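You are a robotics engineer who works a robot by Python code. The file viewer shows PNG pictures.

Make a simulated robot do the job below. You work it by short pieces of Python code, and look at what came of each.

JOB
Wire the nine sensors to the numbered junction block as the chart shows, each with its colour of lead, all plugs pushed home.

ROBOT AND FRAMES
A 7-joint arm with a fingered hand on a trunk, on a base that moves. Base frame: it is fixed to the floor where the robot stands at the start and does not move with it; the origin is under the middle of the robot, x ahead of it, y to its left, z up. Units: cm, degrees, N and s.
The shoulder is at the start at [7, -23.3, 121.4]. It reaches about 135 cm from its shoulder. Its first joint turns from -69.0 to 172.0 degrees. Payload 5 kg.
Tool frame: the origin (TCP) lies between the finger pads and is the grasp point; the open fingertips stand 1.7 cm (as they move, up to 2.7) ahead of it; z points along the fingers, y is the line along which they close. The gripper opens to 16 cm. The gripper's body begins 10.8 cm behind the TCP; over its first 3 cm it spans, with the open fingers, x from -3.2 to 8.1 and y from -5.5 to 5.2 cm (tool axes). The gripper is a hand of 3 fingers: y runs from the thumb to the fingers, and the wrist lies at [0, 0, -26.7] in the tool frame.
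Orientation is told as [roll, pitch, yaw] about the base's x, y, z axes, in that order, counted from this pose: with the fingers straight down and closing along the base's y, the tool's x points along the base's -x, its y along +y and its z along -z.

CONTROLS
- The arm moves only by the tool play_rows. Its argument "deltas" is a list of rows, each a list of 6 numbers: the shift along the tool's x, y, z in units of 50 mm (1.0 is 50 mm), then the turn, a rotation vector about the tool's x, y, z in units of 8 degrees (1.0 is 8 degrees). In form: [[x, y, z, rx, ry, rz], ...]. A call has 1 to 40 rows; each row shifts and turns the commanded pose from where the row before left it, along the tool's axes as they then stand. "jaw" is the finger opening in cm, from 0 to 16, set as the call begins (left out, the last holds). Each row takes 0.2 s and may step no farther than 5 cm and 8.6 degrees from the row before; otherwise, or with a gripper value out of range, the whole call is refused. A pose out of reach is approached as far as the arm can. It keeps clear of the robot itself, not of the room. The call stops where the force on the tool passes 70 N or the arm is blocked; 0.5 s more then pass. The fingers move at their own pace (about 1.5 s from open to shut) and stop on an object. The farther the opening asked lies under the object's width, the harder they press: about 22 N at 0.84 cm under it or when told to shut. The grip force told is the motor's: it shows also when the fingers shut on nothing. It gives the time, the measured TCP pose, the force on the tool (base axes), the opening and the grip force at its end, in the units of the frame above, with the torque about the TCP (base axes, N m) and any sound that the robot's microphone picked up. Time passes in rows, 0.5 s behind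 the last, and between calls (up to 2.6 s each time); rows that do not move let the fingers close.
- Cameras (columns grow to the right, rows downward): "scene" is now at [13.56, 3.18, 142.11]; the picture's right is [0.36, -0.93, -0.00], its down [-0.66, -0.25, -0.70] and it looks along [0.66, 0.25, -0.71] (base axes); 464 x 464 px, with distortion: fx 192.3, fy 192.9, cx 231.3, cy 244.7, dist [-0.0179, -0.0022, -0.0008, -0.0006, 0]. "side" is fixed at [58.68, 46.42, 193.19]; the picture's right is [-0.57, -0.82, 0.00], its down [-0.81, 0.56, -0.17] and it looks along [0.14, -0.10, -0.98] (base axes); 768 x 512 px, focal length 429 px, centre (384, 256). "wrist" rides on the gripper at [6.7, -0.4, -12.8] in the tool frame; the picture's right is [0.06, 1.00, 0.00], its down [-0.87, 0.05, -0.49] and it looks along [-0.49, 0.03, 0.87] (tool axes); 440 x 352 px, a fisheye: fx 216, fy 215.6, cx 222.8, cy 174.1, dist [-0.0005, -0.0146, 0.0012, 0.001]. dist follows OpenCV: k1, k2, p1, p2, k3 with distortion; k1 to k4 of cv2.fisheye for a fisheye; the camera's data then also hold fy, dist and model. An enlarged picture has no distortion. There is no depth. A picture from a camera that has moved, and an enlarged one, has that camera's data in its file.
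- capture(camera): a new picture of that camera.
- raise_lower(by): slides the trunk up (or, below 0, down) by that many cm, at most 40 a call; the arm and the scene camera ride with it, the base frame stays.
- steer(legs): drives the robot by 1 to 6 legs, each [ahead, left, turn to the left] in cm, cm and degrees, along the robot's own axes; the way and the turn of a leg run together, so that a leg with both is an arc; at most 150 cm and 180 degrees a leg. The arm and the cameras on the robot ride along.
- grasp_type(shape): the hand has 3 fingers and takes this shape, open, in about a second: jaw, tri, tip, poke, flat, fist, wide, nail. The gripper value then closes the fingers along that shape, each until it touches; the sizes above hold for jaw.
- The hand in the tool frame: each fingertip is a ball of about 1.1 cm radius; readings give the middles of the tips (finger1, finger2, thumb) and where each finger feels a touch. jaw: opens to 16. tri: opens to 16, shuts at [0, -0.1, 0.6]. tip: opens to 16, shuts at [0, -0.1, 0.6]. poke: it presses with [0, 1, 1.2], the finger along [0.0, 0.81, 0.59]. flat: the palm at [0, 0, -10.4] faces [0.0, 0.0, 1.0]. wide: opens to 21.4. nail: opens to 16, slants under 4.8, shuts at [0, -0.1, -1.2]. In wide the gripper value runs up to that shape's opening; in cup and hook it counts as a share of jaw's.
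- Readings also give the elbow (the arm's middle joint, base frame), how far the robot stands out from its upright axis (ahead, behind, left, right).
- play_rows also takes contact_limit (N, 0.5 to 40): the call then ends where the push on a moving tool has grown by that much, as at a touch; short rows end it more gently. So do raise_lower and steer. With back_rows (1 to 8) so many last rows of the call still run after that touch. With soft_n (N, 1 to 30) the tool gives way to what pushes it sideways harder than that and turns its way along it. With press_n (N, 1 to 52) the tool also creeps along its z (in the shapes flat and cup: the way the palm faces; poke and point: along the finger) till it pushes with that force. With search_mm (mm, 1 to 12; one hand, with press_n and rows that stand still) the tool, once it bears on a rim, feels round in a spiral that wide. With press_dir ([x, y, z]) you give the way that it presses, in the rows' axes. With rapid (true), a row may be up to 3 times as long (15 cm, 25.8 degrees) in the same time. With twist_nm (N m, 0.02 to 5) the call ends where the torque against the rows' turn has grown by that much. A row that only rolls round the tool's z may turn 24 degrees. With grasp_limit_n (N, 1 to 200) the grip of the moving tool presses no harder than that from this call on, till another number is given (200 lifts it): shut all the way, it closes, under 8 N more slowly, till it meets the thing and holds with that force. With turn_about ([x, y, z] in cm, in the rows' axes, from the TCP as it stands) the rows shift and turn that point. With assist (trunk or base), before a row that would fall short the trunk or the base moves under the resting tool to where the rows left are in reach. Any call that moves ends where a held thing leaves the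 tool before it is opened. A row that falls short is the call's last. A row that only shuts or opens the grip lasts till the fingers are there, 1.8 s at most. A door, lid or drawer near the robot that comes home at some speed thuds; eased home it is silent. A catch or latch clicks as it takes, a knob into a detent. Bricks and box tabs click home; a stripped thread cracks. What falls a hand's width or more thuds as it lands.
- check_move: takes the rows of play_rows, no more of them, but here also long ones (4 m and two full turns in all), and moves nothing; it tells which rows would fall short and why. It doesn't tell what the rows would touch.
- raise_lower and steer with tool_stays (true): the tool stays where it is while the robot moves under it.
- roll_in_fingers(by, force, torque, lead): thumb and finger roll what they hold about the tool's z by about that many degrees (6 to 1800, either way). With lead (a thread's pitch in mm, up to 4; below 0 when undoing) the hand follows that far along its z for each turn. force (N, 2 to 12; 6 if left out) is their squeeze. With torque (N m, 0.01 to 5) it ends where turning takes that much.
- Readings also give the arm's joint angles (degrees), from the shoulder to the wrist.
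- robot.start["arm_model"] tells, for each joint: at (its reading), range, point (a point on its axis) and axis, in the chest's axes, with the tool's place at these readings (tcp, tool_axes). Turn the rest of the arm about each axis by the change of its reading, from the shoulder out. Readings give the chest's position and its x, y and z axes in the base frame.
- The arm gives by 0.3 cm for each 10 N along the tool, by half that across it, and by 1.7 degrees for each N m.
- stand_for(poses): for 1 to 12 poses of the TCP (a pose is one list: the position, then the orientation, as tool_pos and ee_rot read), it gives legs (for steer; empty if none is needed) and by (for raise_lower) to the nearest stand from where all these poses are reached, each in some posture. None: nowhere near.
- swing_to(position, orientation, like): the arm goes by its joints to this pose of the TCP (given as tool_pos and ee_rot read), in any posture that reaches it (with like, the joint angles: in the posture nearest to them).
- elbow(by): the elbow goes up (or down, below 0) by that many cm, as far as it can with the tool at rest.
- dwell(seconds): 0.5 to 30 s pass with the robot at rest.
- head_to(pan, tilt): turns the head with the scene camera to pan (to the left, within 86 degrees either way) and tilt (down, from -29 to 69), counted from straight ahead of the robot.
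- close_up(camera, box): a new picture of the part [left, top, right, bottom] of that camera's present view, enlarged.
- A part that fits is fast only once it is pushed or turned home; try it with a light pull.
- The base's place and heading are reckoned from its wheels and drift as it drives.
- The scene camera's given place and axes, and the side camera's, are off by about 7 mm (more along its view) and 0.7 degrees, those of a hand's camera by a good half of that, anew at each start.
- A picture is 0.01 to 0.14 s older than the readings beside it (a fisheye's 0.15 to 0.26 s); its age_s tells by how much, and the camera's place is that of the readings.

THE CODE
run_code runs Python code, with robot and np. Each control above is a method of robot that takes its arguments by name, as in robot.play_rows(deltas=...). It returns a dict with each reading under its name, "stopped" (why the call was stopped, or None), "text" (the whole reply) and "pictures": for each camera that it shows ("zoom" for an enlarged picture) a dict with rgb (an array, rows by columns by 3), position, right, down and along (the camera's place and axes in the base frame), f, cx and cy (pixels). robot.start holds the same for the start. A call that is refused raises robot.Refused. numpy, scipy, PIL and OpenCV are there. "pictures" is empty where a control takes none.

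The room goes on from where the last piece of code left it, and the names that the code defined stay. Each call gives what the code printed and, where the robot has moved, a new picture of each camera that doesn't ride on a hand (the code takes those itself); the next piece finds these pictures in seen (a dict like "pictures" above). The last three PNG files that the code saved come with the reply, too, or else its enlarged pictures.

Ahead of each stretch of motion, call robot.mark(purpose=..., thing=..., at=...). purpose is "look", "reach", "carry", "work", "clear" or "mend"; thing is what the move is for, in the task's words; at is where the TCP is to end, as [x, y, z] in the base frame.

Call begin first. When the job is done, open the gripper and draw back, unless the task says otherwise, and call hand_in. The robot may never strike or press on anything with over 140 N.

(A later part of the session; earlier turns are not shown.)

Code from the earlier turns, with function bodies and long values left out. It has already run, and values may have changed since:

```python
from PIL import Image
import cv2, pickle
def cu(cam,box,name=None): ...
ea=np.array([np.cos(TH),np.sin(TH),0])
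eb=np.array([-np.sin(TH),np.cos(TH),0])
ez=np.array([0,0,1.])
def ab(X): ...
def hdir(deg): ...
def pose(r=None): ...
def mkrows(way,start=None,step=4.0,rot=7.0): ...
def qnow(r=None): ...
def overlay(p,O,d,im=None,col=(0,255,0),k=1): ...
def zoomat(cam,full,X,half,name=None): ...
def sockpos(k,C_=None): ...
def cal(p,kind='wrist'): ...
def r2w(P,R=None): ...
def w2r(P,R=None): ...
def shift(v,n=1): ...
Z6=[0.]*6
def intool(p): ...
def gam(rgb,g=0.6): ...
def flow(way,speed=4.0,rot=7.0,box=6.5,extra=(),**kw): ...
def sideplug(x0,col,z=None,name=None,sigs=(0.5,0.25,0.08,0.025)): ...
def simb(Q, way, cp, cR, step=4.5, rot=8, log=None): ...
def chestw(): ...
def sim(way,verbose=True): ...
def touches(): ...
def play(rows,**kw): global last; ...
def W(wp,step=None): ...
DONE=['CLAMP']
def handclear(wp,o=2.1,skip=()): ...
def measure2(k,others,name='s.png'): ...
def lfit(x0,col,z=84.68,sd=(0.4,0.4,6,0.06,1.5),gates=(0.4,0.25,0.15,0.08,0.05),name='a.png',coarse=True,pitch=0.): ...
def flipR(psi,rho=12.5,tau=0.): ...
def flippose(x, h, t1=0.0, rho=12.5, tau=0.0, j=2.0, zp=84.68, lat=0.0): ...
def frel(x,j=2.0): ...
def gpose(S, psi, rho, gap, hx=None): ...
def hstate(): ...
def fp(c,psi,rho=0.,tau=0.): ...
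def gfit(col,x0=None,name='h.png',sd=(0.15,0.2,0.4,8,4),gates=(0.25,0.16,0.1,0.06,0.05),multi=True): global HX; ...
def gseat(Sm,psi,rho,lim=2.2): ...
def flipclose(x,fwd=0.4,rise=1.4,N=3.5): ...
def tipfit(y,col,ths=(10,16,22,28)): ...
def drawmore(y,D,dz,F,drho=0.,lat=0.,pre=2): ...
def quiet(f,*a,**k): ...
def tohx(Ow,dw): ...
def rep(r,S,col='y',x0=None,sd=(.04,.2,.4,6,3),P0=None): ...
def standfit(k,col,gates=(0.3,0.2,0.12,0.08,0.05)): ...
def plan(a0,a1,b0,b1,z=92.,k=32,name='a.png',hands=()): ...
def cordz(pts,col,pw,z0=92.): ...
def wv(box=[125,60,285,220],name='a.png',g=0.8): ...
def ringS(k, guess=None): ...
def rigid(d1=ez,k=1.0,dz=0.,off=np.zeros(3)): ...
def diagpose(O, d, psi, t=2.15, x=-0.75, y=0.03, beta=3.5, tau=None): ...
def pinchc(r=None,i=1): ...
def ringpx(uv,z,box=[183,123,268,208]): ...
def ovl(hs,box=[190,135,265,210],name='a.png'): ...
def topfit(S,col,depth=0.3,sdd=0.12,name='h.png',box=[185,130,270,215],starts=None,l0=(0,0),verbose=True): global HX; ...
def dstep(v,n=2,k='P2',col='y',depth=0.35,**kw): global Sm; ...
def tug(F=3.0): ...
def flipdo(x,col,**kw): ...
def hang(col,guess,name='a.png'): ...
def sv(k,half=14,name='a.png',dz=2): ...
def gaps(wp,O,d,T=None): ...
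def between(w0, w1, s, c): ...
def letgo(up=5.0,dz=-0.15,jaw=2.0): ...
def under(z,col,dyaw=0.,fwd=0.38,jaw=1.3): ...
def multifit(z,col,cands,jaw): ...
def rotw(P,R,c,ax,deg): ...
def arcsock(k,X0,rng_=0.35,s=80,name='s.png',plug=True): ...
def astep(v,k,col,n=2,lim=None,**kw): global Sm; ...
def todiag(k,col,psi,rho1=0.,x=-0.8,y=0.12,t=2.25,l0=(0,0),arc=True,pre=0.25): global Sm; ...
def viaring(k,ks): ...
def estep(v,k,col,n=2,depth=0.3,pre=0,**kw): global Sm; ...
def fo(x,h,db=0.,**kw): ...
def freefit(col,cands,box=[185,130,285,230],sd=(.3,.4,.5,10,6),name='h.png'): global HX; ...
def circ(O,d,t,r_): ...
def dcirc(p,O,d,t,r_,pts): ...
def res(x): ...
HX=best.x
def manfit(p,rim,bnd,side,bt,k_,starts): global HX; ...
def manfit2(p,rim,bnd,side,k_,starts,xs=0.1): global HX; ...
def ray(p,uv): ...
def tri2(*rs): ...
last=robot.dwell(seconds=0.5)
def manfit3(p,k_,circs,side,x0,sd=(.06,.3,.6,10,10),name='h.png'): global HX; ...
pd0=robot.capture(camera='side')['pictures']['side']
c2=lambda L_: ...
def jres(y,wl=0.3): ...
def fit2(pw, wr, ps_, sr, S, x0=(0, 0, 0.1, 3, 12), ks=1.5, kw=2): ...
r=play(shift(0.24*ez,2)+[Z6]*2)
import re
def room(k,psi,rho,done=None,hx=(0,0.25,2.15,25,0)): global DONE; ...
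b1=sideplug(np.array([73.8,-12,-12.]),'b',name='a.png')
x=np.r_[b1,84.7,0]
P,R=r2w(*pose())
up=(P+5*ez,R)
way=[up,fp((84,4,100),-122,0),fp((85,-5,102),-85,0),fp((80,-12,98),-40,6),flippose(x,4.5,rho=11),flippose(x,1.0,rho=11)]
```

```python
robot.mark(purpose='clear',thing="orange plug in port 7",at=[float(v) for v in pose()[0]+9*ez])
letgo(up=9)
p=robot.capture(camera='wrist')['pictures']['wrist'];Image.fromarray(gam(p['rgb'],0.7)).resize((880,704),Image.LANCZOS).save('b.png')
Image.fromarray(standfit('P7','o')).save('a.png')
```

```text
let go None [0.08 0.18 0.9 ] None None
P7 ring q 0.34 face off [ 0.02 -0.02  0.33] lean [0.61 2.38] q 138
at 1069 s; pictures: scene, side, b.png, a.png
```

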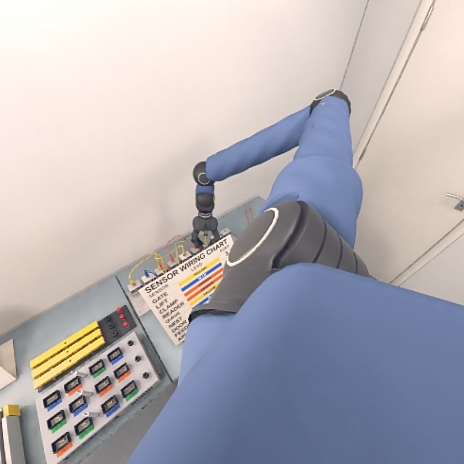

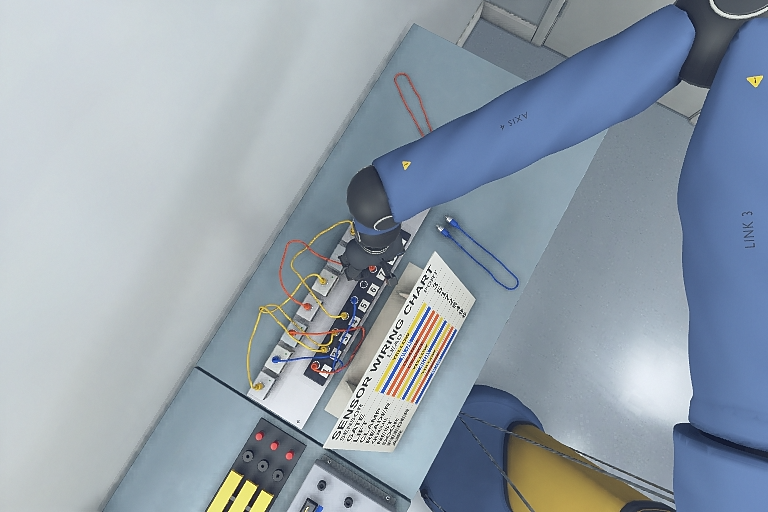

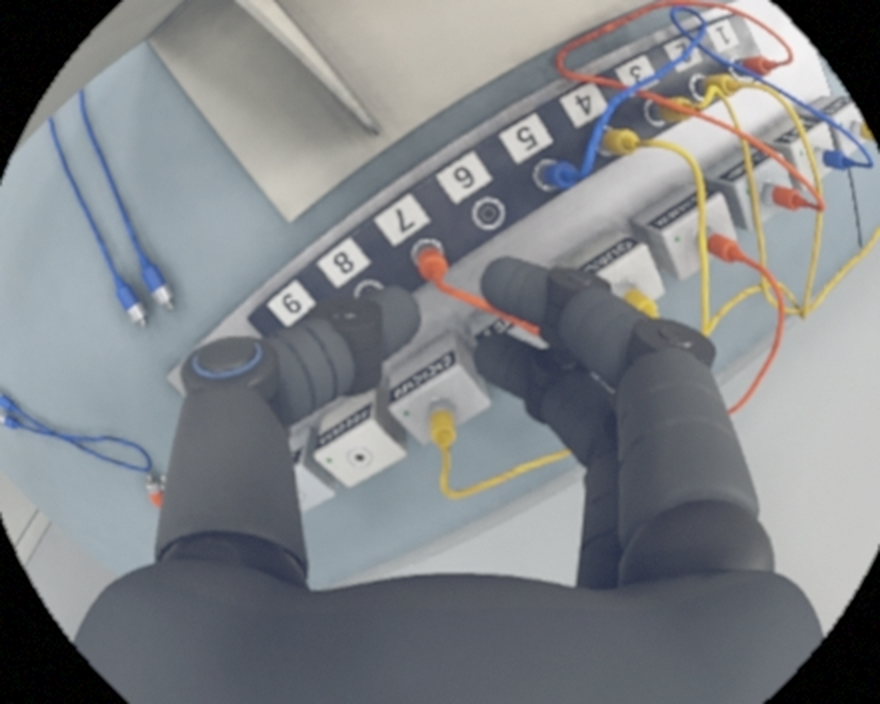

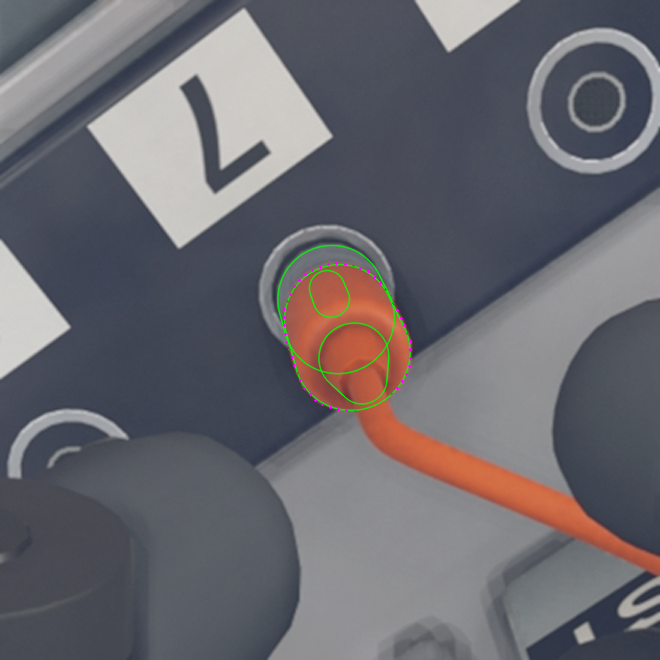

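```python
way=[fp((84,4,102),-118,0),fp((85,-5,102.5),-85,0),fp((80,-12,98),-40,6),flippose(x,4.5,rho=11),flippose(x,1.0,rho=11)]
print(sim(way,False))
robot.mark(purpose='reach',thing="near blue lead's left plug",at=[float(v) for v in w2r(*flippose(x,0,rho=11))[0]])
r=flow([W(w) for w in way[:-1]]+[W(way[-1],1.5)],speed=3.5,rot=7,box=3,jaw=2.0,grasp_limit_n=20)
x=lfit(x,'b',z=84.72,sd=(.5,.5,6,.25,.3));frel(x)
x=lfit(x,'b',z=84.68,sd=(.5,.5,6,.05,.3),coarse=False);frel(x)
```

```text
(14.40884625533872, 5.034467889857941, 20.200956828700043, 0.0058924017577813475)
rows 23
t 1074.0 stopped: None
  tool_pos [70.19, 18.68, 87.62] | ee_rot [-11.0, 0.2, 102.6] | ft_force [0.1, -0.7, -0.7] | torque [-0.01, 0.01, -0.01] | opening 1.95 | grip_force 0.0 | fingertips [[1.49, 2.09, 0.57], [-1.41, 2.0, 0.81], [-0.01, -2.24, 0.47]] | joint angles [23.3, 105.1, -87.2, 118.5, -18.6, -20.1, -45.8] | elbow [59.14, -2.5, 161.38]
  * joints allow a turn about the tool's z of [220.0, -130.0]
   pinch ab [ 72.07 -10.92  87.12] psi -127.3 tilt -4.6 roll -12.8 elbow ab [ 53. -26. 161.] chart 5.2 wall 37.0
lfit [ 73.75 -11.71 -11.21  84.61   0.17] n 179 q 154 rms 0.013
   t/lat/up  thumb [-0.24  0.32  2.91] f1 [3.94 1.75 2.07] f2 [ 3.91 -1.25  2.03]  yaw err -1.0
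lfit [ 73.73 -11.74 -11.25  84.67   0.16] n 178 q 156 rms 0.014
   t/lat/up  thumb [-0.25  0.29  2.84] f1 [3.93 1.72 2.  ] f2 [ 3.9  -1.28  1.97]  yaw err -1.0
at 1074 s; pictures: scene, side, a.png
```

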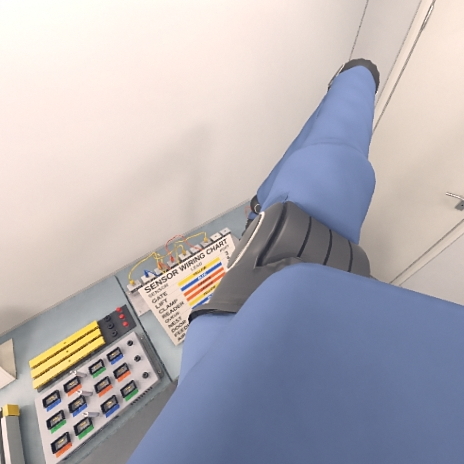

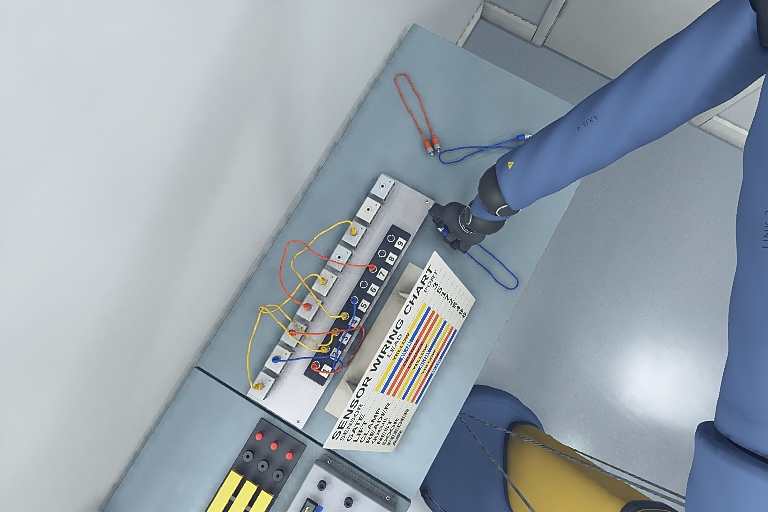

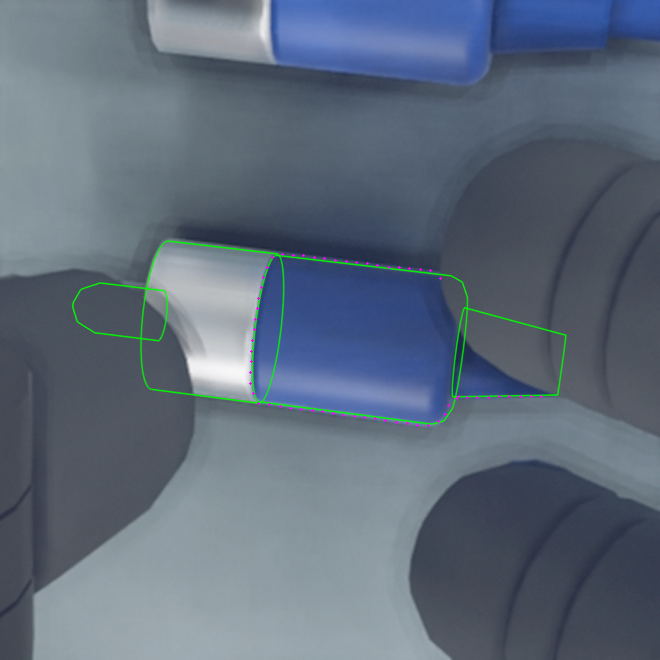

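```python
def flip2(x,col,t1=0.22,D=0.72,drho=3.,dz=-0.06,tau=0.):
    kw=dict(rho=10.8,zp=84.68,t1=t1,tau=tau)
    r=play(mkrows([W(flippose(x,0.25,**kw),0.4),W(flippose(x,-0.3,**kw),0.18)],rot=3)+[Z6,Z6]);F=r['mean force'][2];print('landed',r['stopped'],ab(np.array(r['mean force'])),r['fingertips']);touches()
    y=lfit(x,col,z=84.68,sd=(0.3,0.3,5,0.05,1.0),coarse=False);o=frel(y);t=last.get('touch') or [None]*3
    if not(abs(o[2,1])<0.25 and 0.05<o[2,0]<0.45 and F>1.5 and not(t[0] or t[1])): print('not drawn');return y,o,None,False
    drawmore(y,D+0.6*(o[2,0]-0.22),dz,7,drho=drho,lat=-o[2,1]*0.8,pre=1);print(last['fingertips']);z,o=tipfit(y,col,(12,18,24,30))
    good=o[:2,2].mean()<-0.55 and abs(o[:2,1].mean())<0.4 and o[2,0]>0.3 and abs(o[2,1])<0.35 and last['ft_force'][2]>4;print('good',good);return y,o,z,good
y,o,z,good=flip2(x,'b')
```

```text
landed None [ 1.29 -0.37  9.07] [[1.49, 2.09, 0.57], [-1.41, 2.0, 0.81], [-0.01, -2.24, 0.47]]
   touch [None, None, array([ 73.29, -11.82,  85.65])] tips [array([ 68.99, -12.39,  85.67]), array([69.67, -9.56, 85.46]), array([ 73.42, -11.72,  86.62])]
lfit [ 73.56 -11.72 -12.1   84.68   1.77] n 185 q 154 rms 0.014
   t/lat/up  thumb [0.12 0.04 1.87] f1 [4.26 1.62 1.12] f2 [ 4.34 -1.38  1.1 ]  yaw err 1.1
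draw None F fwd -0.2 lat -0.1 up 7.0
   touch [None, None, array([ 73.84, -11.85,  85.6 ])] tips [array([ 69.78, -12.49,  85.37]), array([70.48, -9.67, 85.17]), array([ 74.2 , -11.84,  86.5 ])]
[[1.49, 2.09, 0.57], [-1.41, 2.0, 0.81], [0.01, -2.27, 0.51]]
lfit [ 73.94 -11.79  -9.91  84.58 -26.21] n 166 q 153 rms 0.007
   t/lat/up  thumb [ 0.66 -0.01  1.76] f1 [ 3.87  1.41 -1.03] f2 [ 3.84 -1.59 -1.03]  yaw err -1.1
good True
at 1078 s; pictures: scene, side, a.png
```

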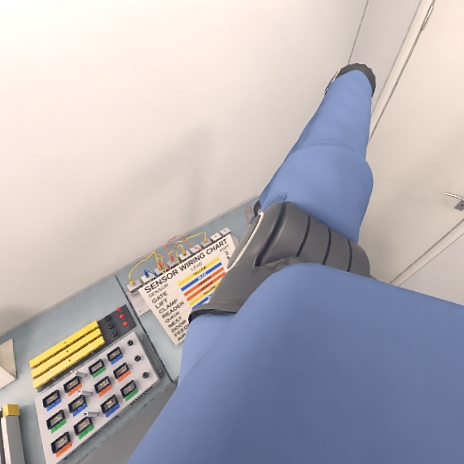

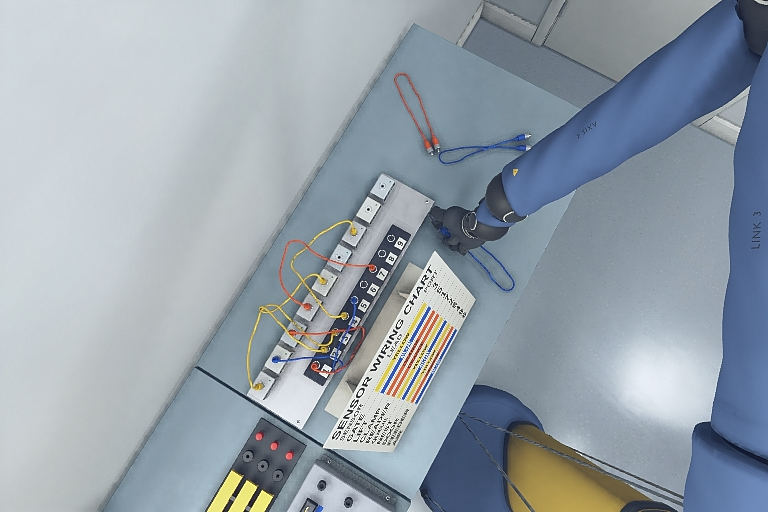

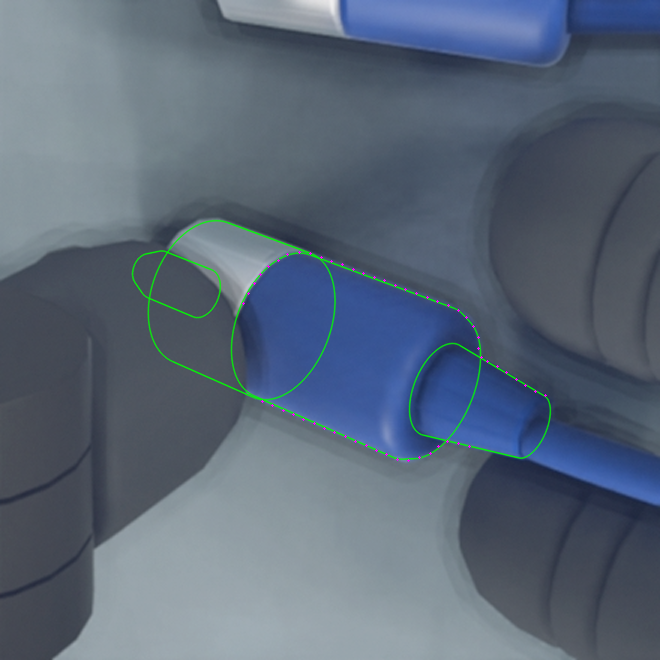

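```python
flipclose(z);gfit('b',x0=[0,0.2,2.1,27,0],sd=(.15,.25,.5,10,5))
```

```text
shut None [-1.38 -0.13 -0.2 ] 0.73 3.7 [[1.56, 0.87, 0.63], [-1.51, 0.54, 0.6], [-0.04, -1.96, 0.43]] [[0.71, 0.46, 0.47], [-0.61, 0.3, 0.41], [0.08, -1.11, 1.01]]
gfit [ 0.07  0.04  2.37 27.74  0.86] pin end [ 0.12 -1.34  3.22] n 114 q 99 rms 0.011 sd [0.04 0.05 0.09 1.14 1.05] t of pads [2.7  2.62 1.59] gaps [0.06 0.03 0.1 ]
at 1080 s; pictures: scene, side, h.png
```

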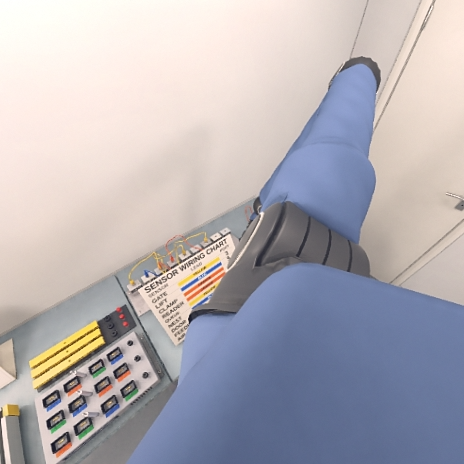

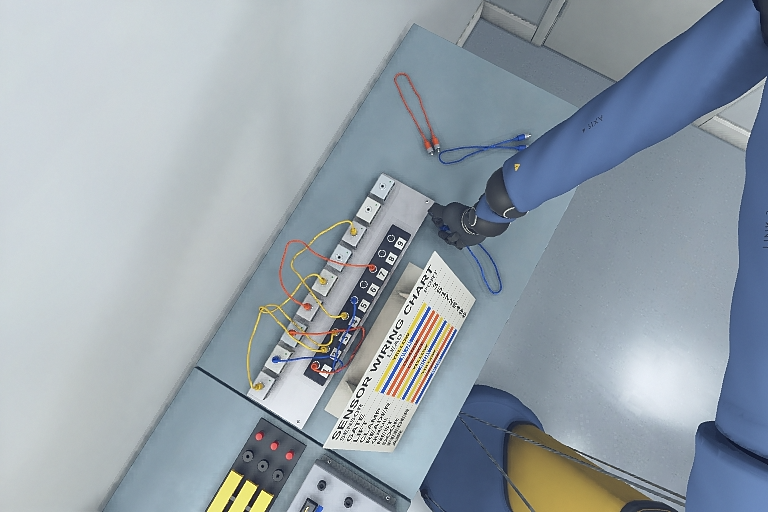

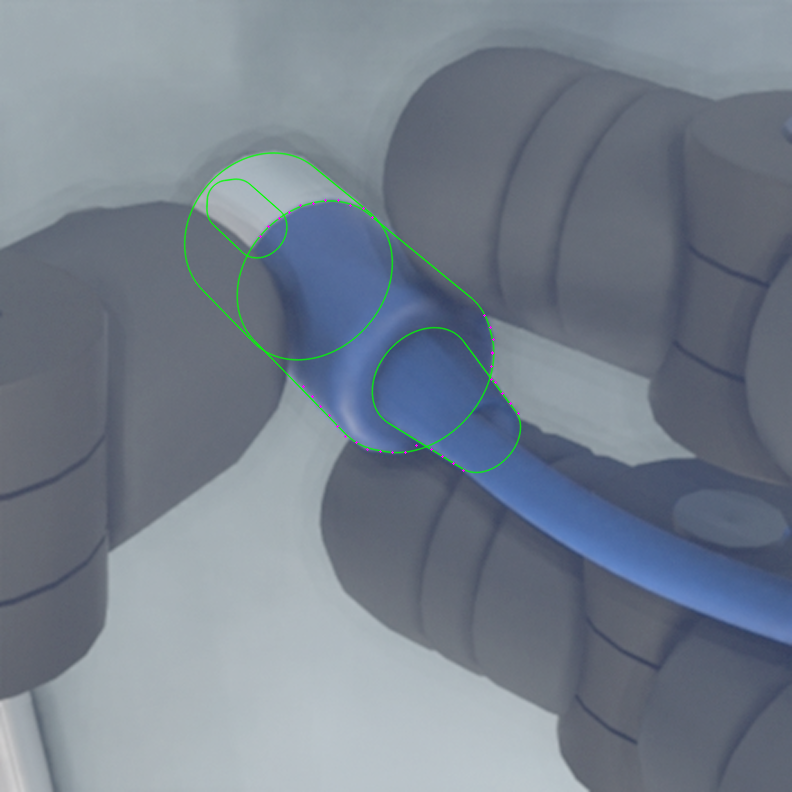

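```python
S=sockpos('P8');OTH=['P9','P6','FEEDER','NEST','AIR']
P,R=r2w(*pose())
for psi,rho in ((-28,-24),(-32,-24),(-32,-26),(-36,-26)):
    way=[(P+3*ez+0.5*ea,R),fp((78,-9,95.5),-20,-3),gpose(S-1.5*eb-0.5*ea,psi,rho+5,6),gpose(S,psi,rho,1.6)]
    ws=gpose(S,psi,rho,-0.55);print(psi,rho,np.round(sim(way+[ws],False),1),handclear(ws,0.7),'|',handclear(ws,1.45))
```

```text
-28 -24 [ 9.5  4.5 10.7  0. ] sens 0.9 block 1.0 wall 14.3 table 5.5 plug 1.0 P7 | sens 0.7 block 0.9 wall 14.3 table 5.4 plug 0.9 P7
-32 -24 [12.1  4.5 11.4  0. ] sens 0.9 block 1.0 wall 14.7 table 5.5 plug 0.9 P7 | sens 0.8 block 0.9 wall 14.7 table 5.4 plug 0.9 P7
-32 -26 [10.1  4.5 10.4  0. ] sens 0.7 block 1.0 wall 13.9 table 5.4 plug 0.9 P7 | sens 0.5 block 0.8 wall 13.9 table 5.3 plug 0.9 P7
-36 -26 [13.1  4.5 11.1  0. ] sens 0.9 block 1.0 wall 14.4 table 5.4 plug 0.8 P7 | sens 0.7 block 0.8 wall 14.4 table 5.3 plug 0.8 P7
at 1080 s; pictures: none, as the robot has not moved
```

```python
psi,rho=-33,-24
way=[(P+3*ez+0.5*ea,R),fp((78,-9,95.5),-20,-3),gpose(S-1.5*eb-0.5*ea,psi,rho+5,6),gpose(S,psi,rho,1.6)]
robot.mark(purpose='carry',thing="NEST lead's blue plug to port 8",at=[float(v) for v in w2r(*gpose(S,psi,rho,0))[0]])
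r=flow([W(w) for w in way[:-1]]+[W(way[-1],1.6)],speed=2.4,rot=5,box=3)
gfit('b',sd=(.1,.25,.5,10,5));Sm=measure2('P8',OTH);print(hstate())
p=robot.capture(camera='wrist')['pictures']['wrist'];Image.fromarray(gam(p['rgb'],0.7)).resize((880,704),Image.LANCZOS).save('b.png')
```

```text
rows 16
t 1083.0 stopped: None
  tool_pos [74.8, 35.74, 92.68] | ee_rot [24.1, -0.8, 81.8] | ft_force [-0.7, -0.5, 0.4] | torque [0.02, -0.03, 0.02] | opening 0.74 | grip_force 3.1 | fingertips [[1.56, 0.87, 0.63], [-1.51, 0.54, 0.6], [-0.04, -1.96, 0.43]] | joint angles [29.1, 87.4, -57.6, 95.8, -70.7, 17.1, -24.2] | elbow [65.16, 4.26, 147.26]
  * touch [[0.7, 0.38, 0.4], [-0.58, 0.24, 0.31], [0.08, -1.03, 0.81]]
  * joints allow a turn about the tool's z of [190.0, -140.0]
   pinch ab [83.37  2.63 92.17] psi -148.8 tilt 10.1 roll 19.5 elbow ab [ 61. -23. 147.] chart 11.2 wall 11.9
gfit [ 0.09 -0.01  2.32 23.7  -0.18] pin end [ 0.08 -1.18  3.27] n 84 q 65 rms 0.015 sd [0.04 0.04 0.09 1.31 1.29] t of pads [2.65 2.53 1.69] gaps [0.07 0.07 0.1 ]
   P8 off [-0.07  0.23] q 0.55
   P9 off [-0.07  0.24] q 0.74
   P6 off [-0.04  0.21] q 0.15
   FEEDER off [-0.1   0.24] q 0.50
   NEST off [-0.08  0.2 ] q 0.61
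socket shift [-0.27  0.26 -0.03] rot [-0.01 -0.03  0.14] sd [0.01 0.01 0.02] px 0.2 ['P8', 'P9', 'FEEDER', 'NEST']
pin end - socket [0.16 0.02 1.55]
pin tip [82.84  2.06 88.91] psi -32.7 rho -24.1 tau 0.8 lean [-0.2  -1.03]
at 1083 s; pictures: scene, side, h.png, s.png, b.png
```

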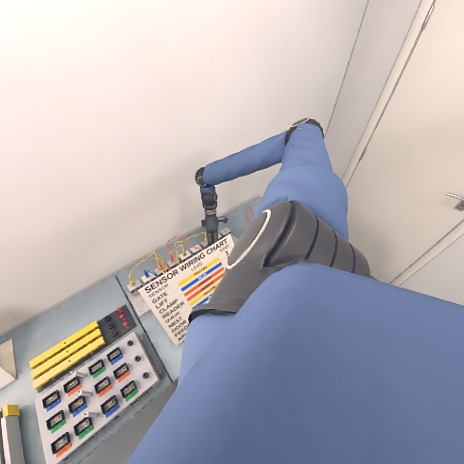

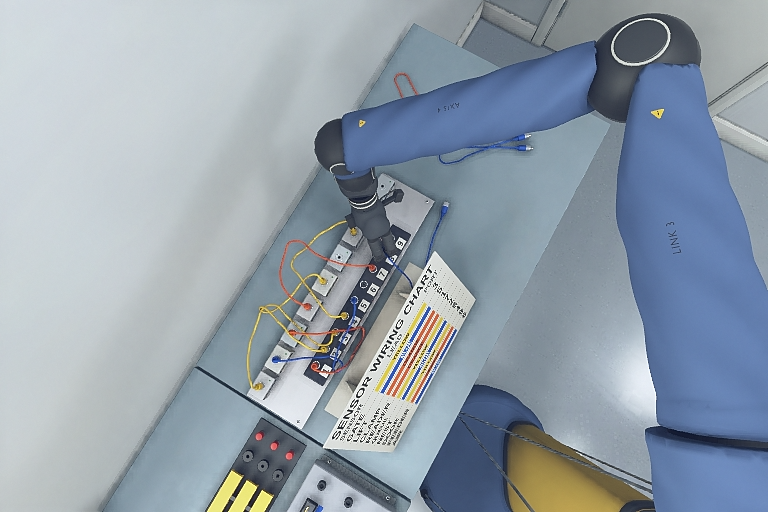

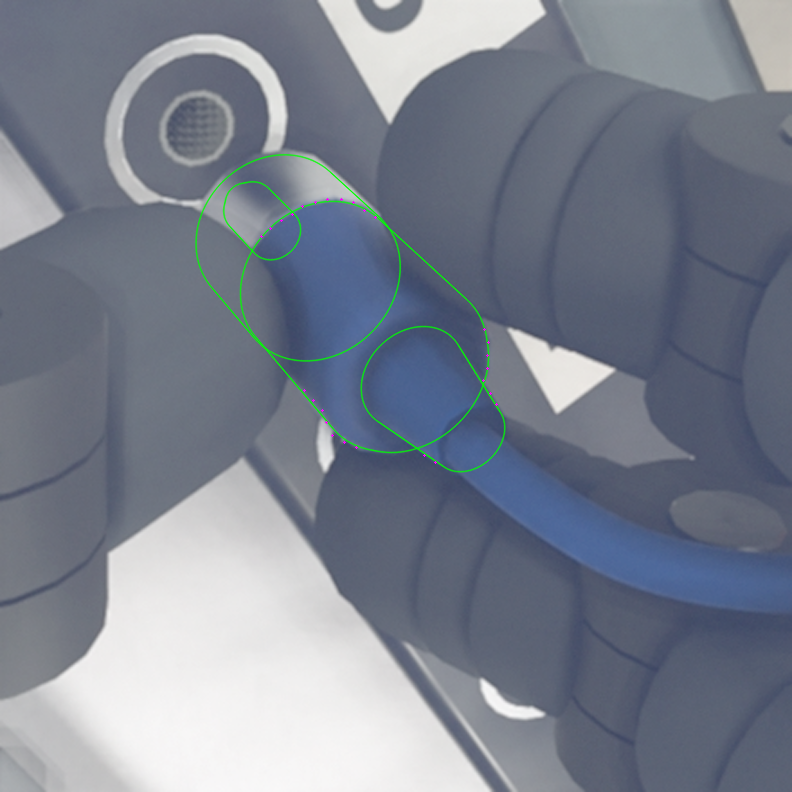

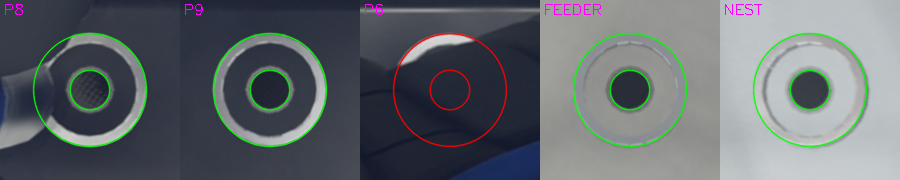

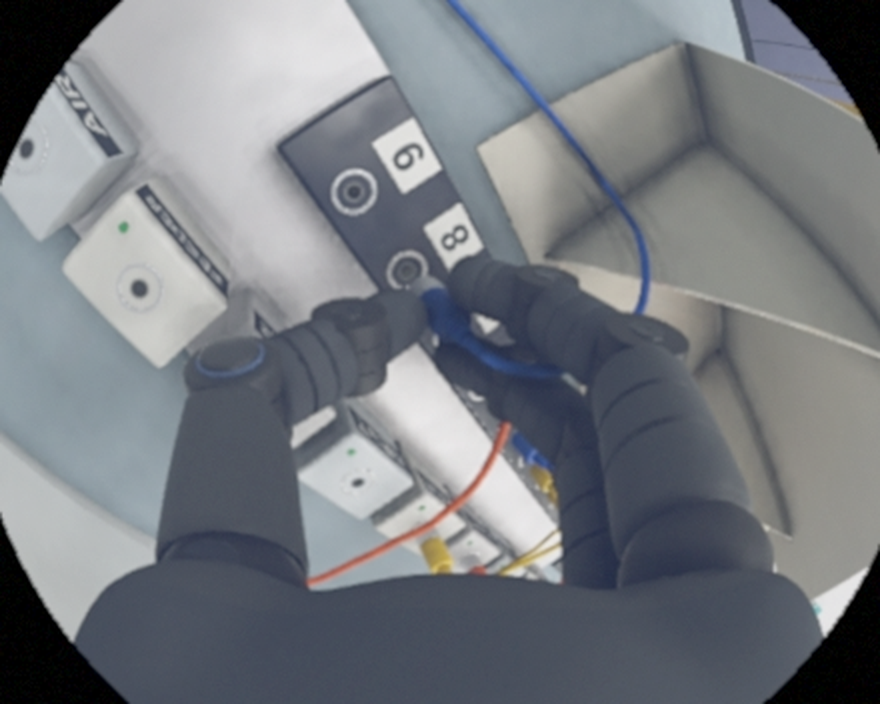

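```python
robot.mark(purpose='work',thing="blue plug into port 8",at=[float(v) for v in w2r(*gpose(Sm,psi,rho,-0.3))[0]])
e=gseat(Sm,psi,rho,lim=3.2)
Sm=measure2('P8',OTH);rep(last,Sm,'b');gfit('b',sd=(.04,.2,.4,6,3),multi=False)
```

```text
t 1086.5 stopped: stopped in row 14: the force on the tool changed by as much as was asked; the commanded pose now lies on the row's line, as far along as the tool got
  tool_pos [74.71, 35.54, 90.58] | ee_rot [23.9, 0.2, 81.8] | ft_force [0.6, 0.8, -0.4] | torque [0.0, -0.06, -0.01] | opening 0.68 | grip_force 3.1 | fingertips [[1.51, 0.8, 0.53], [-1.51, 0.54, 0.6], [0.03, -1.94, 0.46]] | joint angles [28.5, 85.8, -58.0, 94.4, -70.7, 15.6, -24.3] | elbow [65.28, 4.89, 145.92]
  * touch [[0.69, 0.38, 0.44], [-0.61, 0.23, 0.41], [-0.04, -0.9, 0.81]]
  * joints allow a turn about the tool's z of [190.0, -140.0]
  * stopped in row 14 the force on the tool changed by as much as was asked; the commanded pose now lies on the row's line, as far along as the tool got
   pinch ab [83.2   2.48 90.05] psi -149.1 tilt 11.0 roll 18.9 elbow ab [ 61. -22. 146.] chart 11.8 wall 11.7
pin tip - socket [-0.03 -0.18 -0.55] force [ 0.88  0.47 -0.4 ]
   P8 off [-0.19  0.35] q 0.25
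   P9 off [-0.18  0.33] q 0.73
   P6 off [-0.17  0.41] q 0.21
   FEEDER off [-0.16  0.32] q 0.51
   NEST off [-0.14  0.36] q 0.59
socket shift [-0.35  0.19  0.03] rot [-0.01  0.05  0.11] sd [0.01 0.01 0.02] px 0.5 ['P8', 'P9', 'P6', 'FEEDER', 'NEST']
pin end - socket [ 0.06 -0.11 -0.61]
heard None stopped in row 14: the force on the tool changed b F [ 0.88  0.47 -0.4 ] z 90.58 hx [ 0.09  0.07  1.93 24.03  1.39] pin [-0.02 -0.13 -0.19] lean [0.8 1.4] tips y [0.8, 0.54, -1.94] g 3.1 th [-0.04, -0.9, 0.81]
gfit [ 0.07  0.06  1.83 22.04 -1.41] pin end [ 0.01 -0.85  2.85] n 88 q 67 rms 0.015 sd [0.03 0.03 0.07 1.31 1.19] t of pads [2.2  1.97 1.21] gaps [-0.04  0.03  0.15]
at 1086 s; pictures: scene, side, s.png, h.png
```

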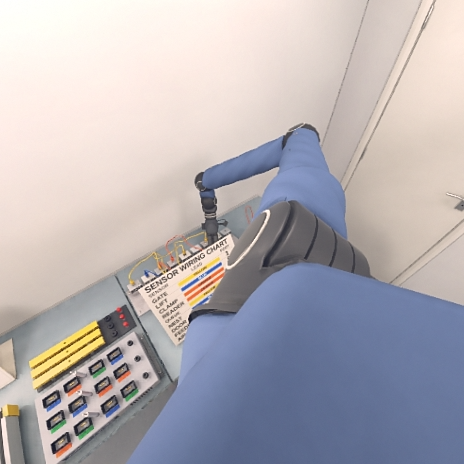

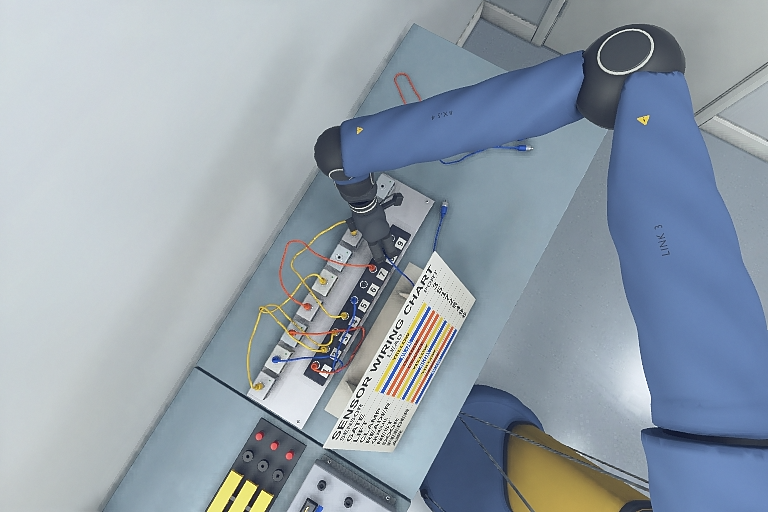

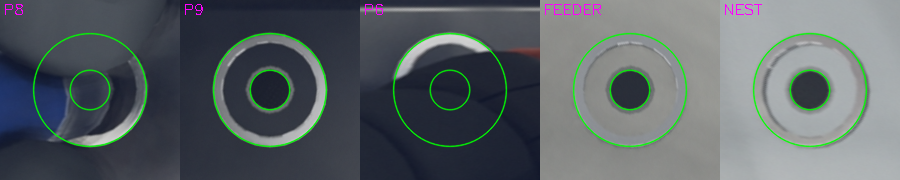

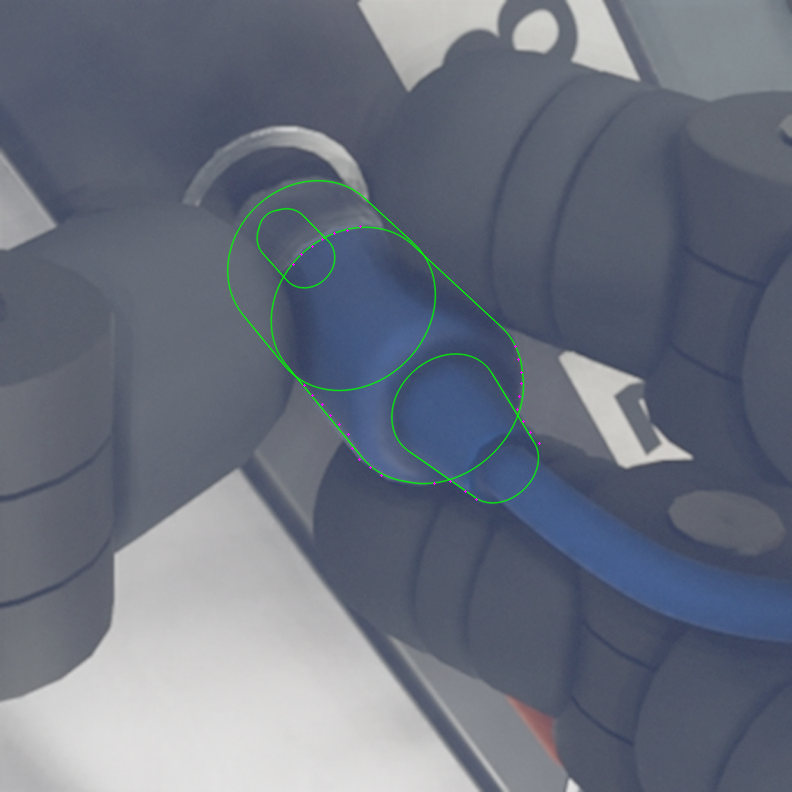

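```python
S8=sockpos('P8')
pds=cal(zoomat('side',pd0,S8+1*ez,10),'side')
Image.fromarray(cv2.resize(gam(pds['rgb'],0.55),None,fx=1.5,fy=1.5,interpolation=cv2.INTER_CUBIC)).save('c.png')
p=intool(cu('wrist',[196,128,261,193]));im=p['rgb'].astype(np.float32);lo,hi=np.percentile(im,1),np.percentile(im,93)
Image.fromarray((255*np.clip((im-lo)/(hi-lo),0,1)**0.6).astype(np.uint8)).resize((880,880),Image.LANCZOS).save('b.png')
```

```text
at 1086 s; pictures: c.png, b.png
```

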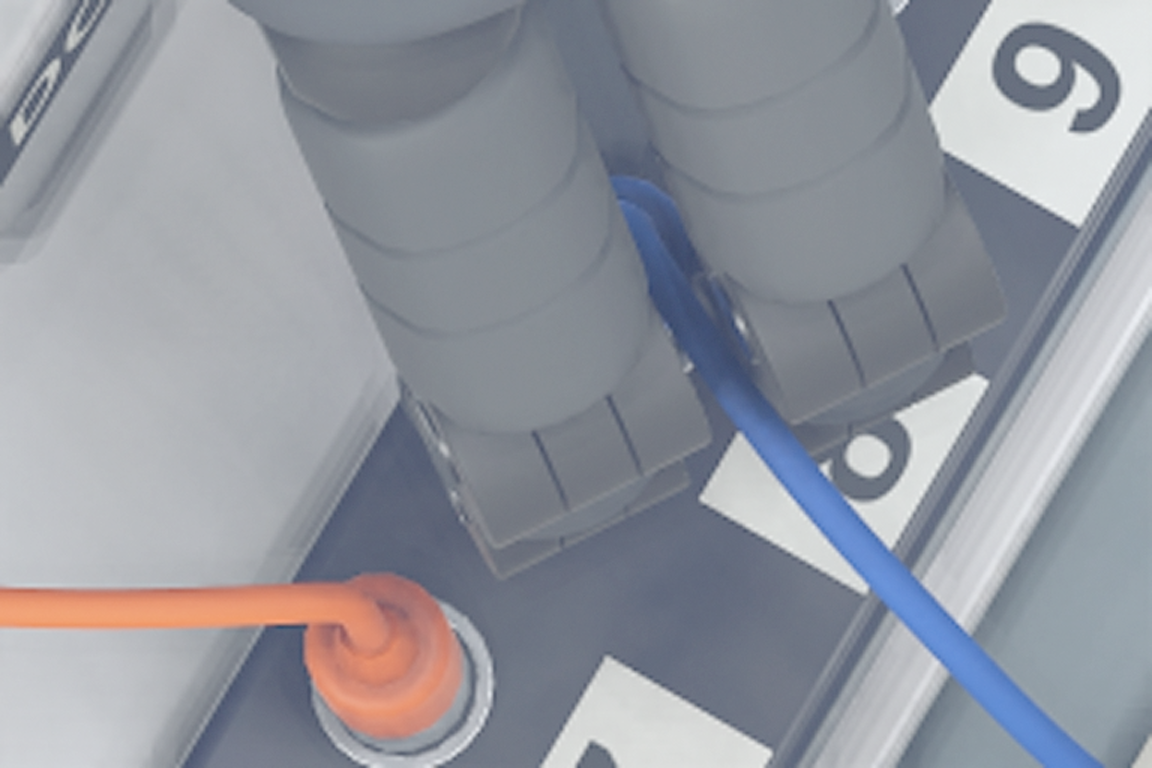

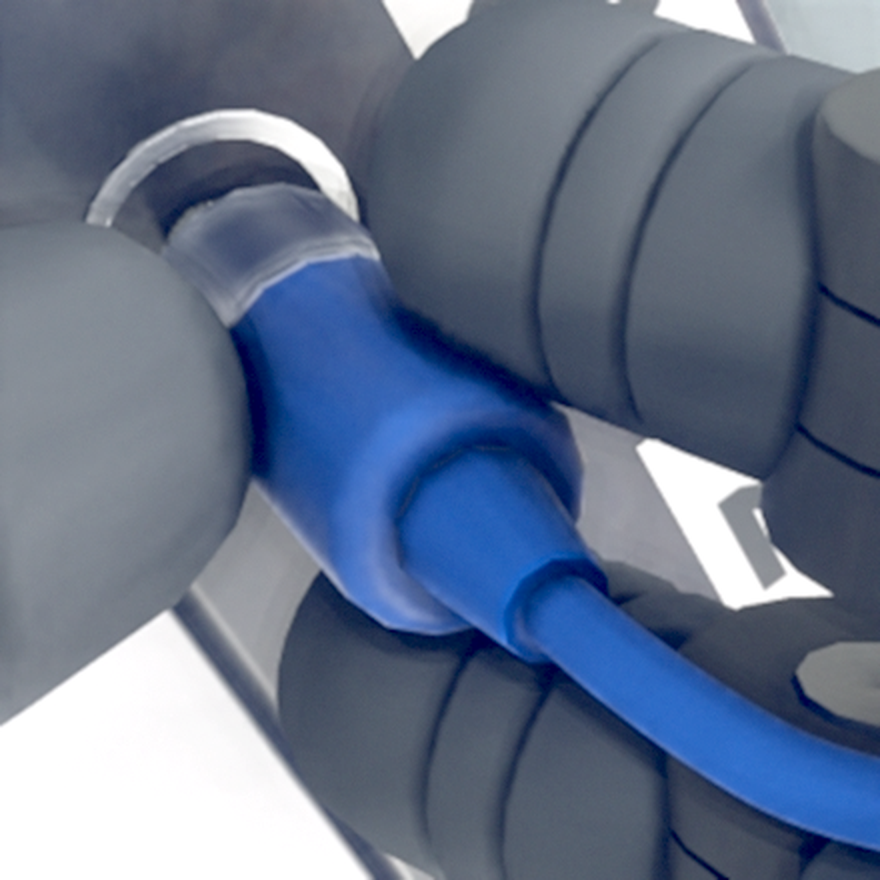

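```python
wr=dict(ro=[(86,221),(104,180),(135,147),(175,124),(225,109),(262,112),(300,128),(335,160),(354,195),(359,220)],ri=[(112,224),(130,190),(165,163),(200,145),(240,139),(280,149),(310,175)],face=[(166,245),(185,215),(215,197),(245,187),(285,183),(318,192)],bnd=[(230,326),(262,293),(305,266),(355,256),(378,259)],side=[(345,213),(370,236),(268,497),(300,538),(335,580),(385,626),(435,635),(583,480),(572,432)],boot=[(398,520),(415,482),(445,459),(485,445),(520,452)],end=[(505,615),(520,582),(550,559),(585,557),(606,578),(525,657)])
fit2(p,wr,pds,None,S8,x0=(0,0,0.2,0,0))
y2,O,d=fit2(p,wr,pds,dict(side=[(620,176),(645,179)]),S8,x0=(0,0,0.2,0,0));P,R=r2w(*pose());print(tohx(O,d))
Image.fromarray(overlay(dict(p,rgb=gam(p['rgb'],0.6)),R.T@(O-P),R.T@d,k=2)).save('b.png')
Image.fromarray(overlay(dict(pds,rgb=gam(pds['rgb'],0.6)),O-y2[5:8]+y2[8]*ea+y2[9]*eb,d,k=1.5)).save('a.png')
```

```text
pin off [ 0.02 -0.04] depth 0.15 lean [ 0.12 -0.35] wrist shift [-0.34  0.18  0.06] side [0. 0.] cost 31.5 sd [0.02 0.05 0.1  0.12 0.25]
pin off [ 0.02 -0.04] depth 0.15 lean [ 0.12 -0.34] wrist shift [-0.34  0.18  0.07] side [-0.03 -0.  ] cost 31.9 sd [0.01 0.03 0.06 0.12 0.22]
[ 0.07  0.05  1.85 23.61 -0.42]
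at 1086 s; pictures: b.png, a.png
```

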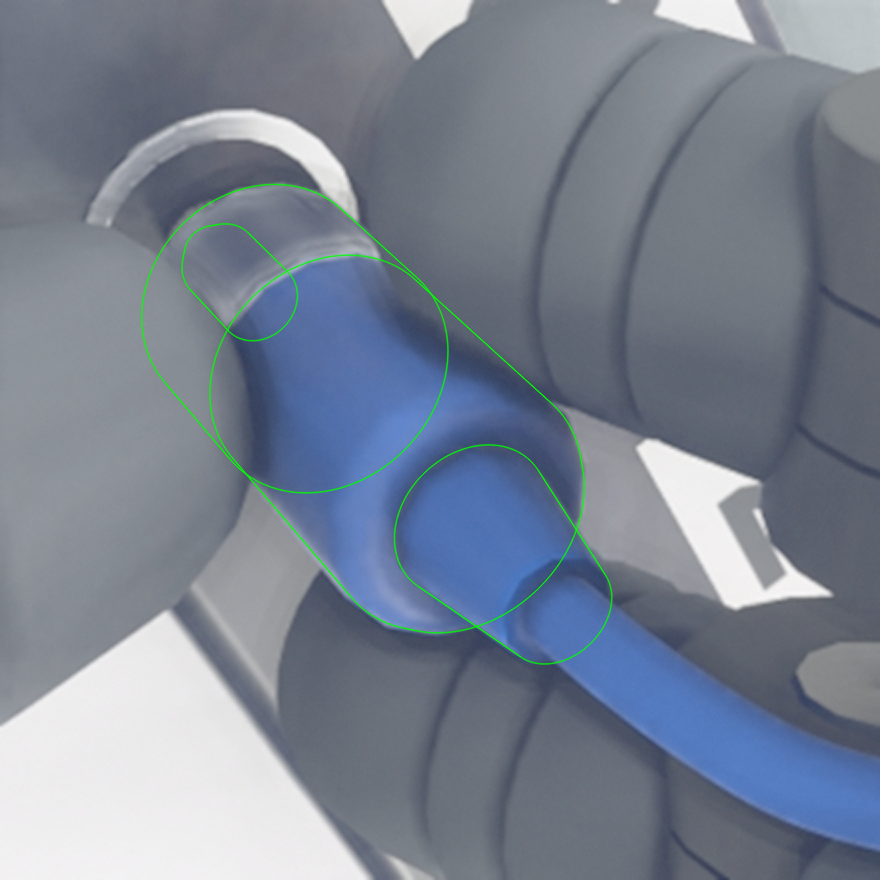

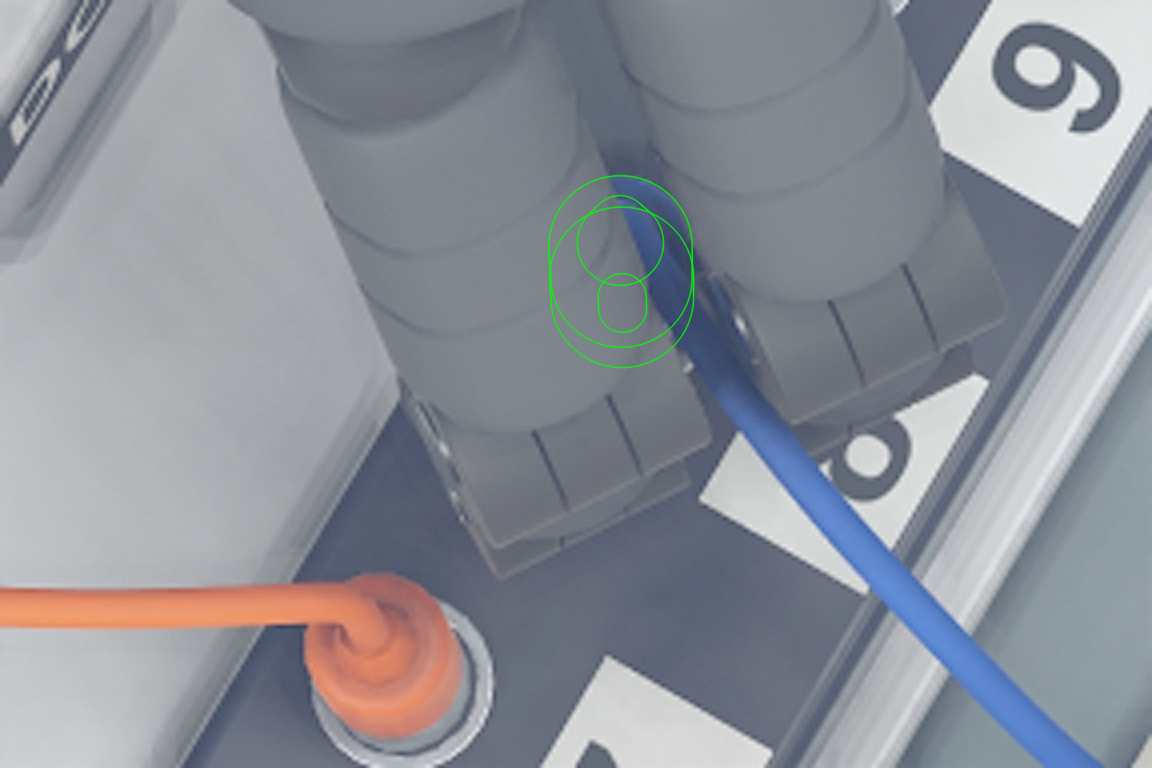

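```python
HX[:]=tohx(O,d)
r=play([Z6]+shift(-0.36*ez+0.06*hdir(psi),3)+[Z6]*2,grasp_limit_n=5)
Sm=quiet(measure2,'P8',OTH);rep(r,Sm,'b');print(r['opening'],r['fingertips'],r.get('touch'));gfit('b',sd=(.04,.2,.4,6,3),multi=False);print(hstate(),handclear(r2w(*pose()),1.45))
```

```text
heard None None F [ 0.82 -0.91  3.29] z 90.34 hx [ 0.06  0.09  1.79 21.76 -0.05] pin [-0.04  0.16 -0.14] lean [ 1.8 -1. ] tips y [0.8, 0.56, -1.78] g 5.4 th [-0.03, -0.89, 0.78]
0.68 [[1.51, 0.8, 0.53], [-1.54, 0.56, 0.47], [0.08, -1.78, 0.38]] [[0.68, 0.39, 0.44], [-0.71, 0.19, 0.42], [-0.03, -0.89, 0.78]]
gfit [ 0.05  0.08  1.81 22.42  0.25] pin end [ 0.06 -0.83  2.82] n 85 q 65 rms 0.015 sd [0.03 0.03 0.07 1.4  1.28] t of pads [2.14 2.12 1.3 ] gaps [-0.02  0.03  0.05]
pin tip [82.72  2.   87.12] psi -33.2 rho -23.8 tau -0.2 lean [ 1.41 -0.38] sens 0.6 block 0.6 wall 14.6 table 5.1 plug 0.6 P7
at 1088 s; pictures: scene, side, s.png, h.png
```

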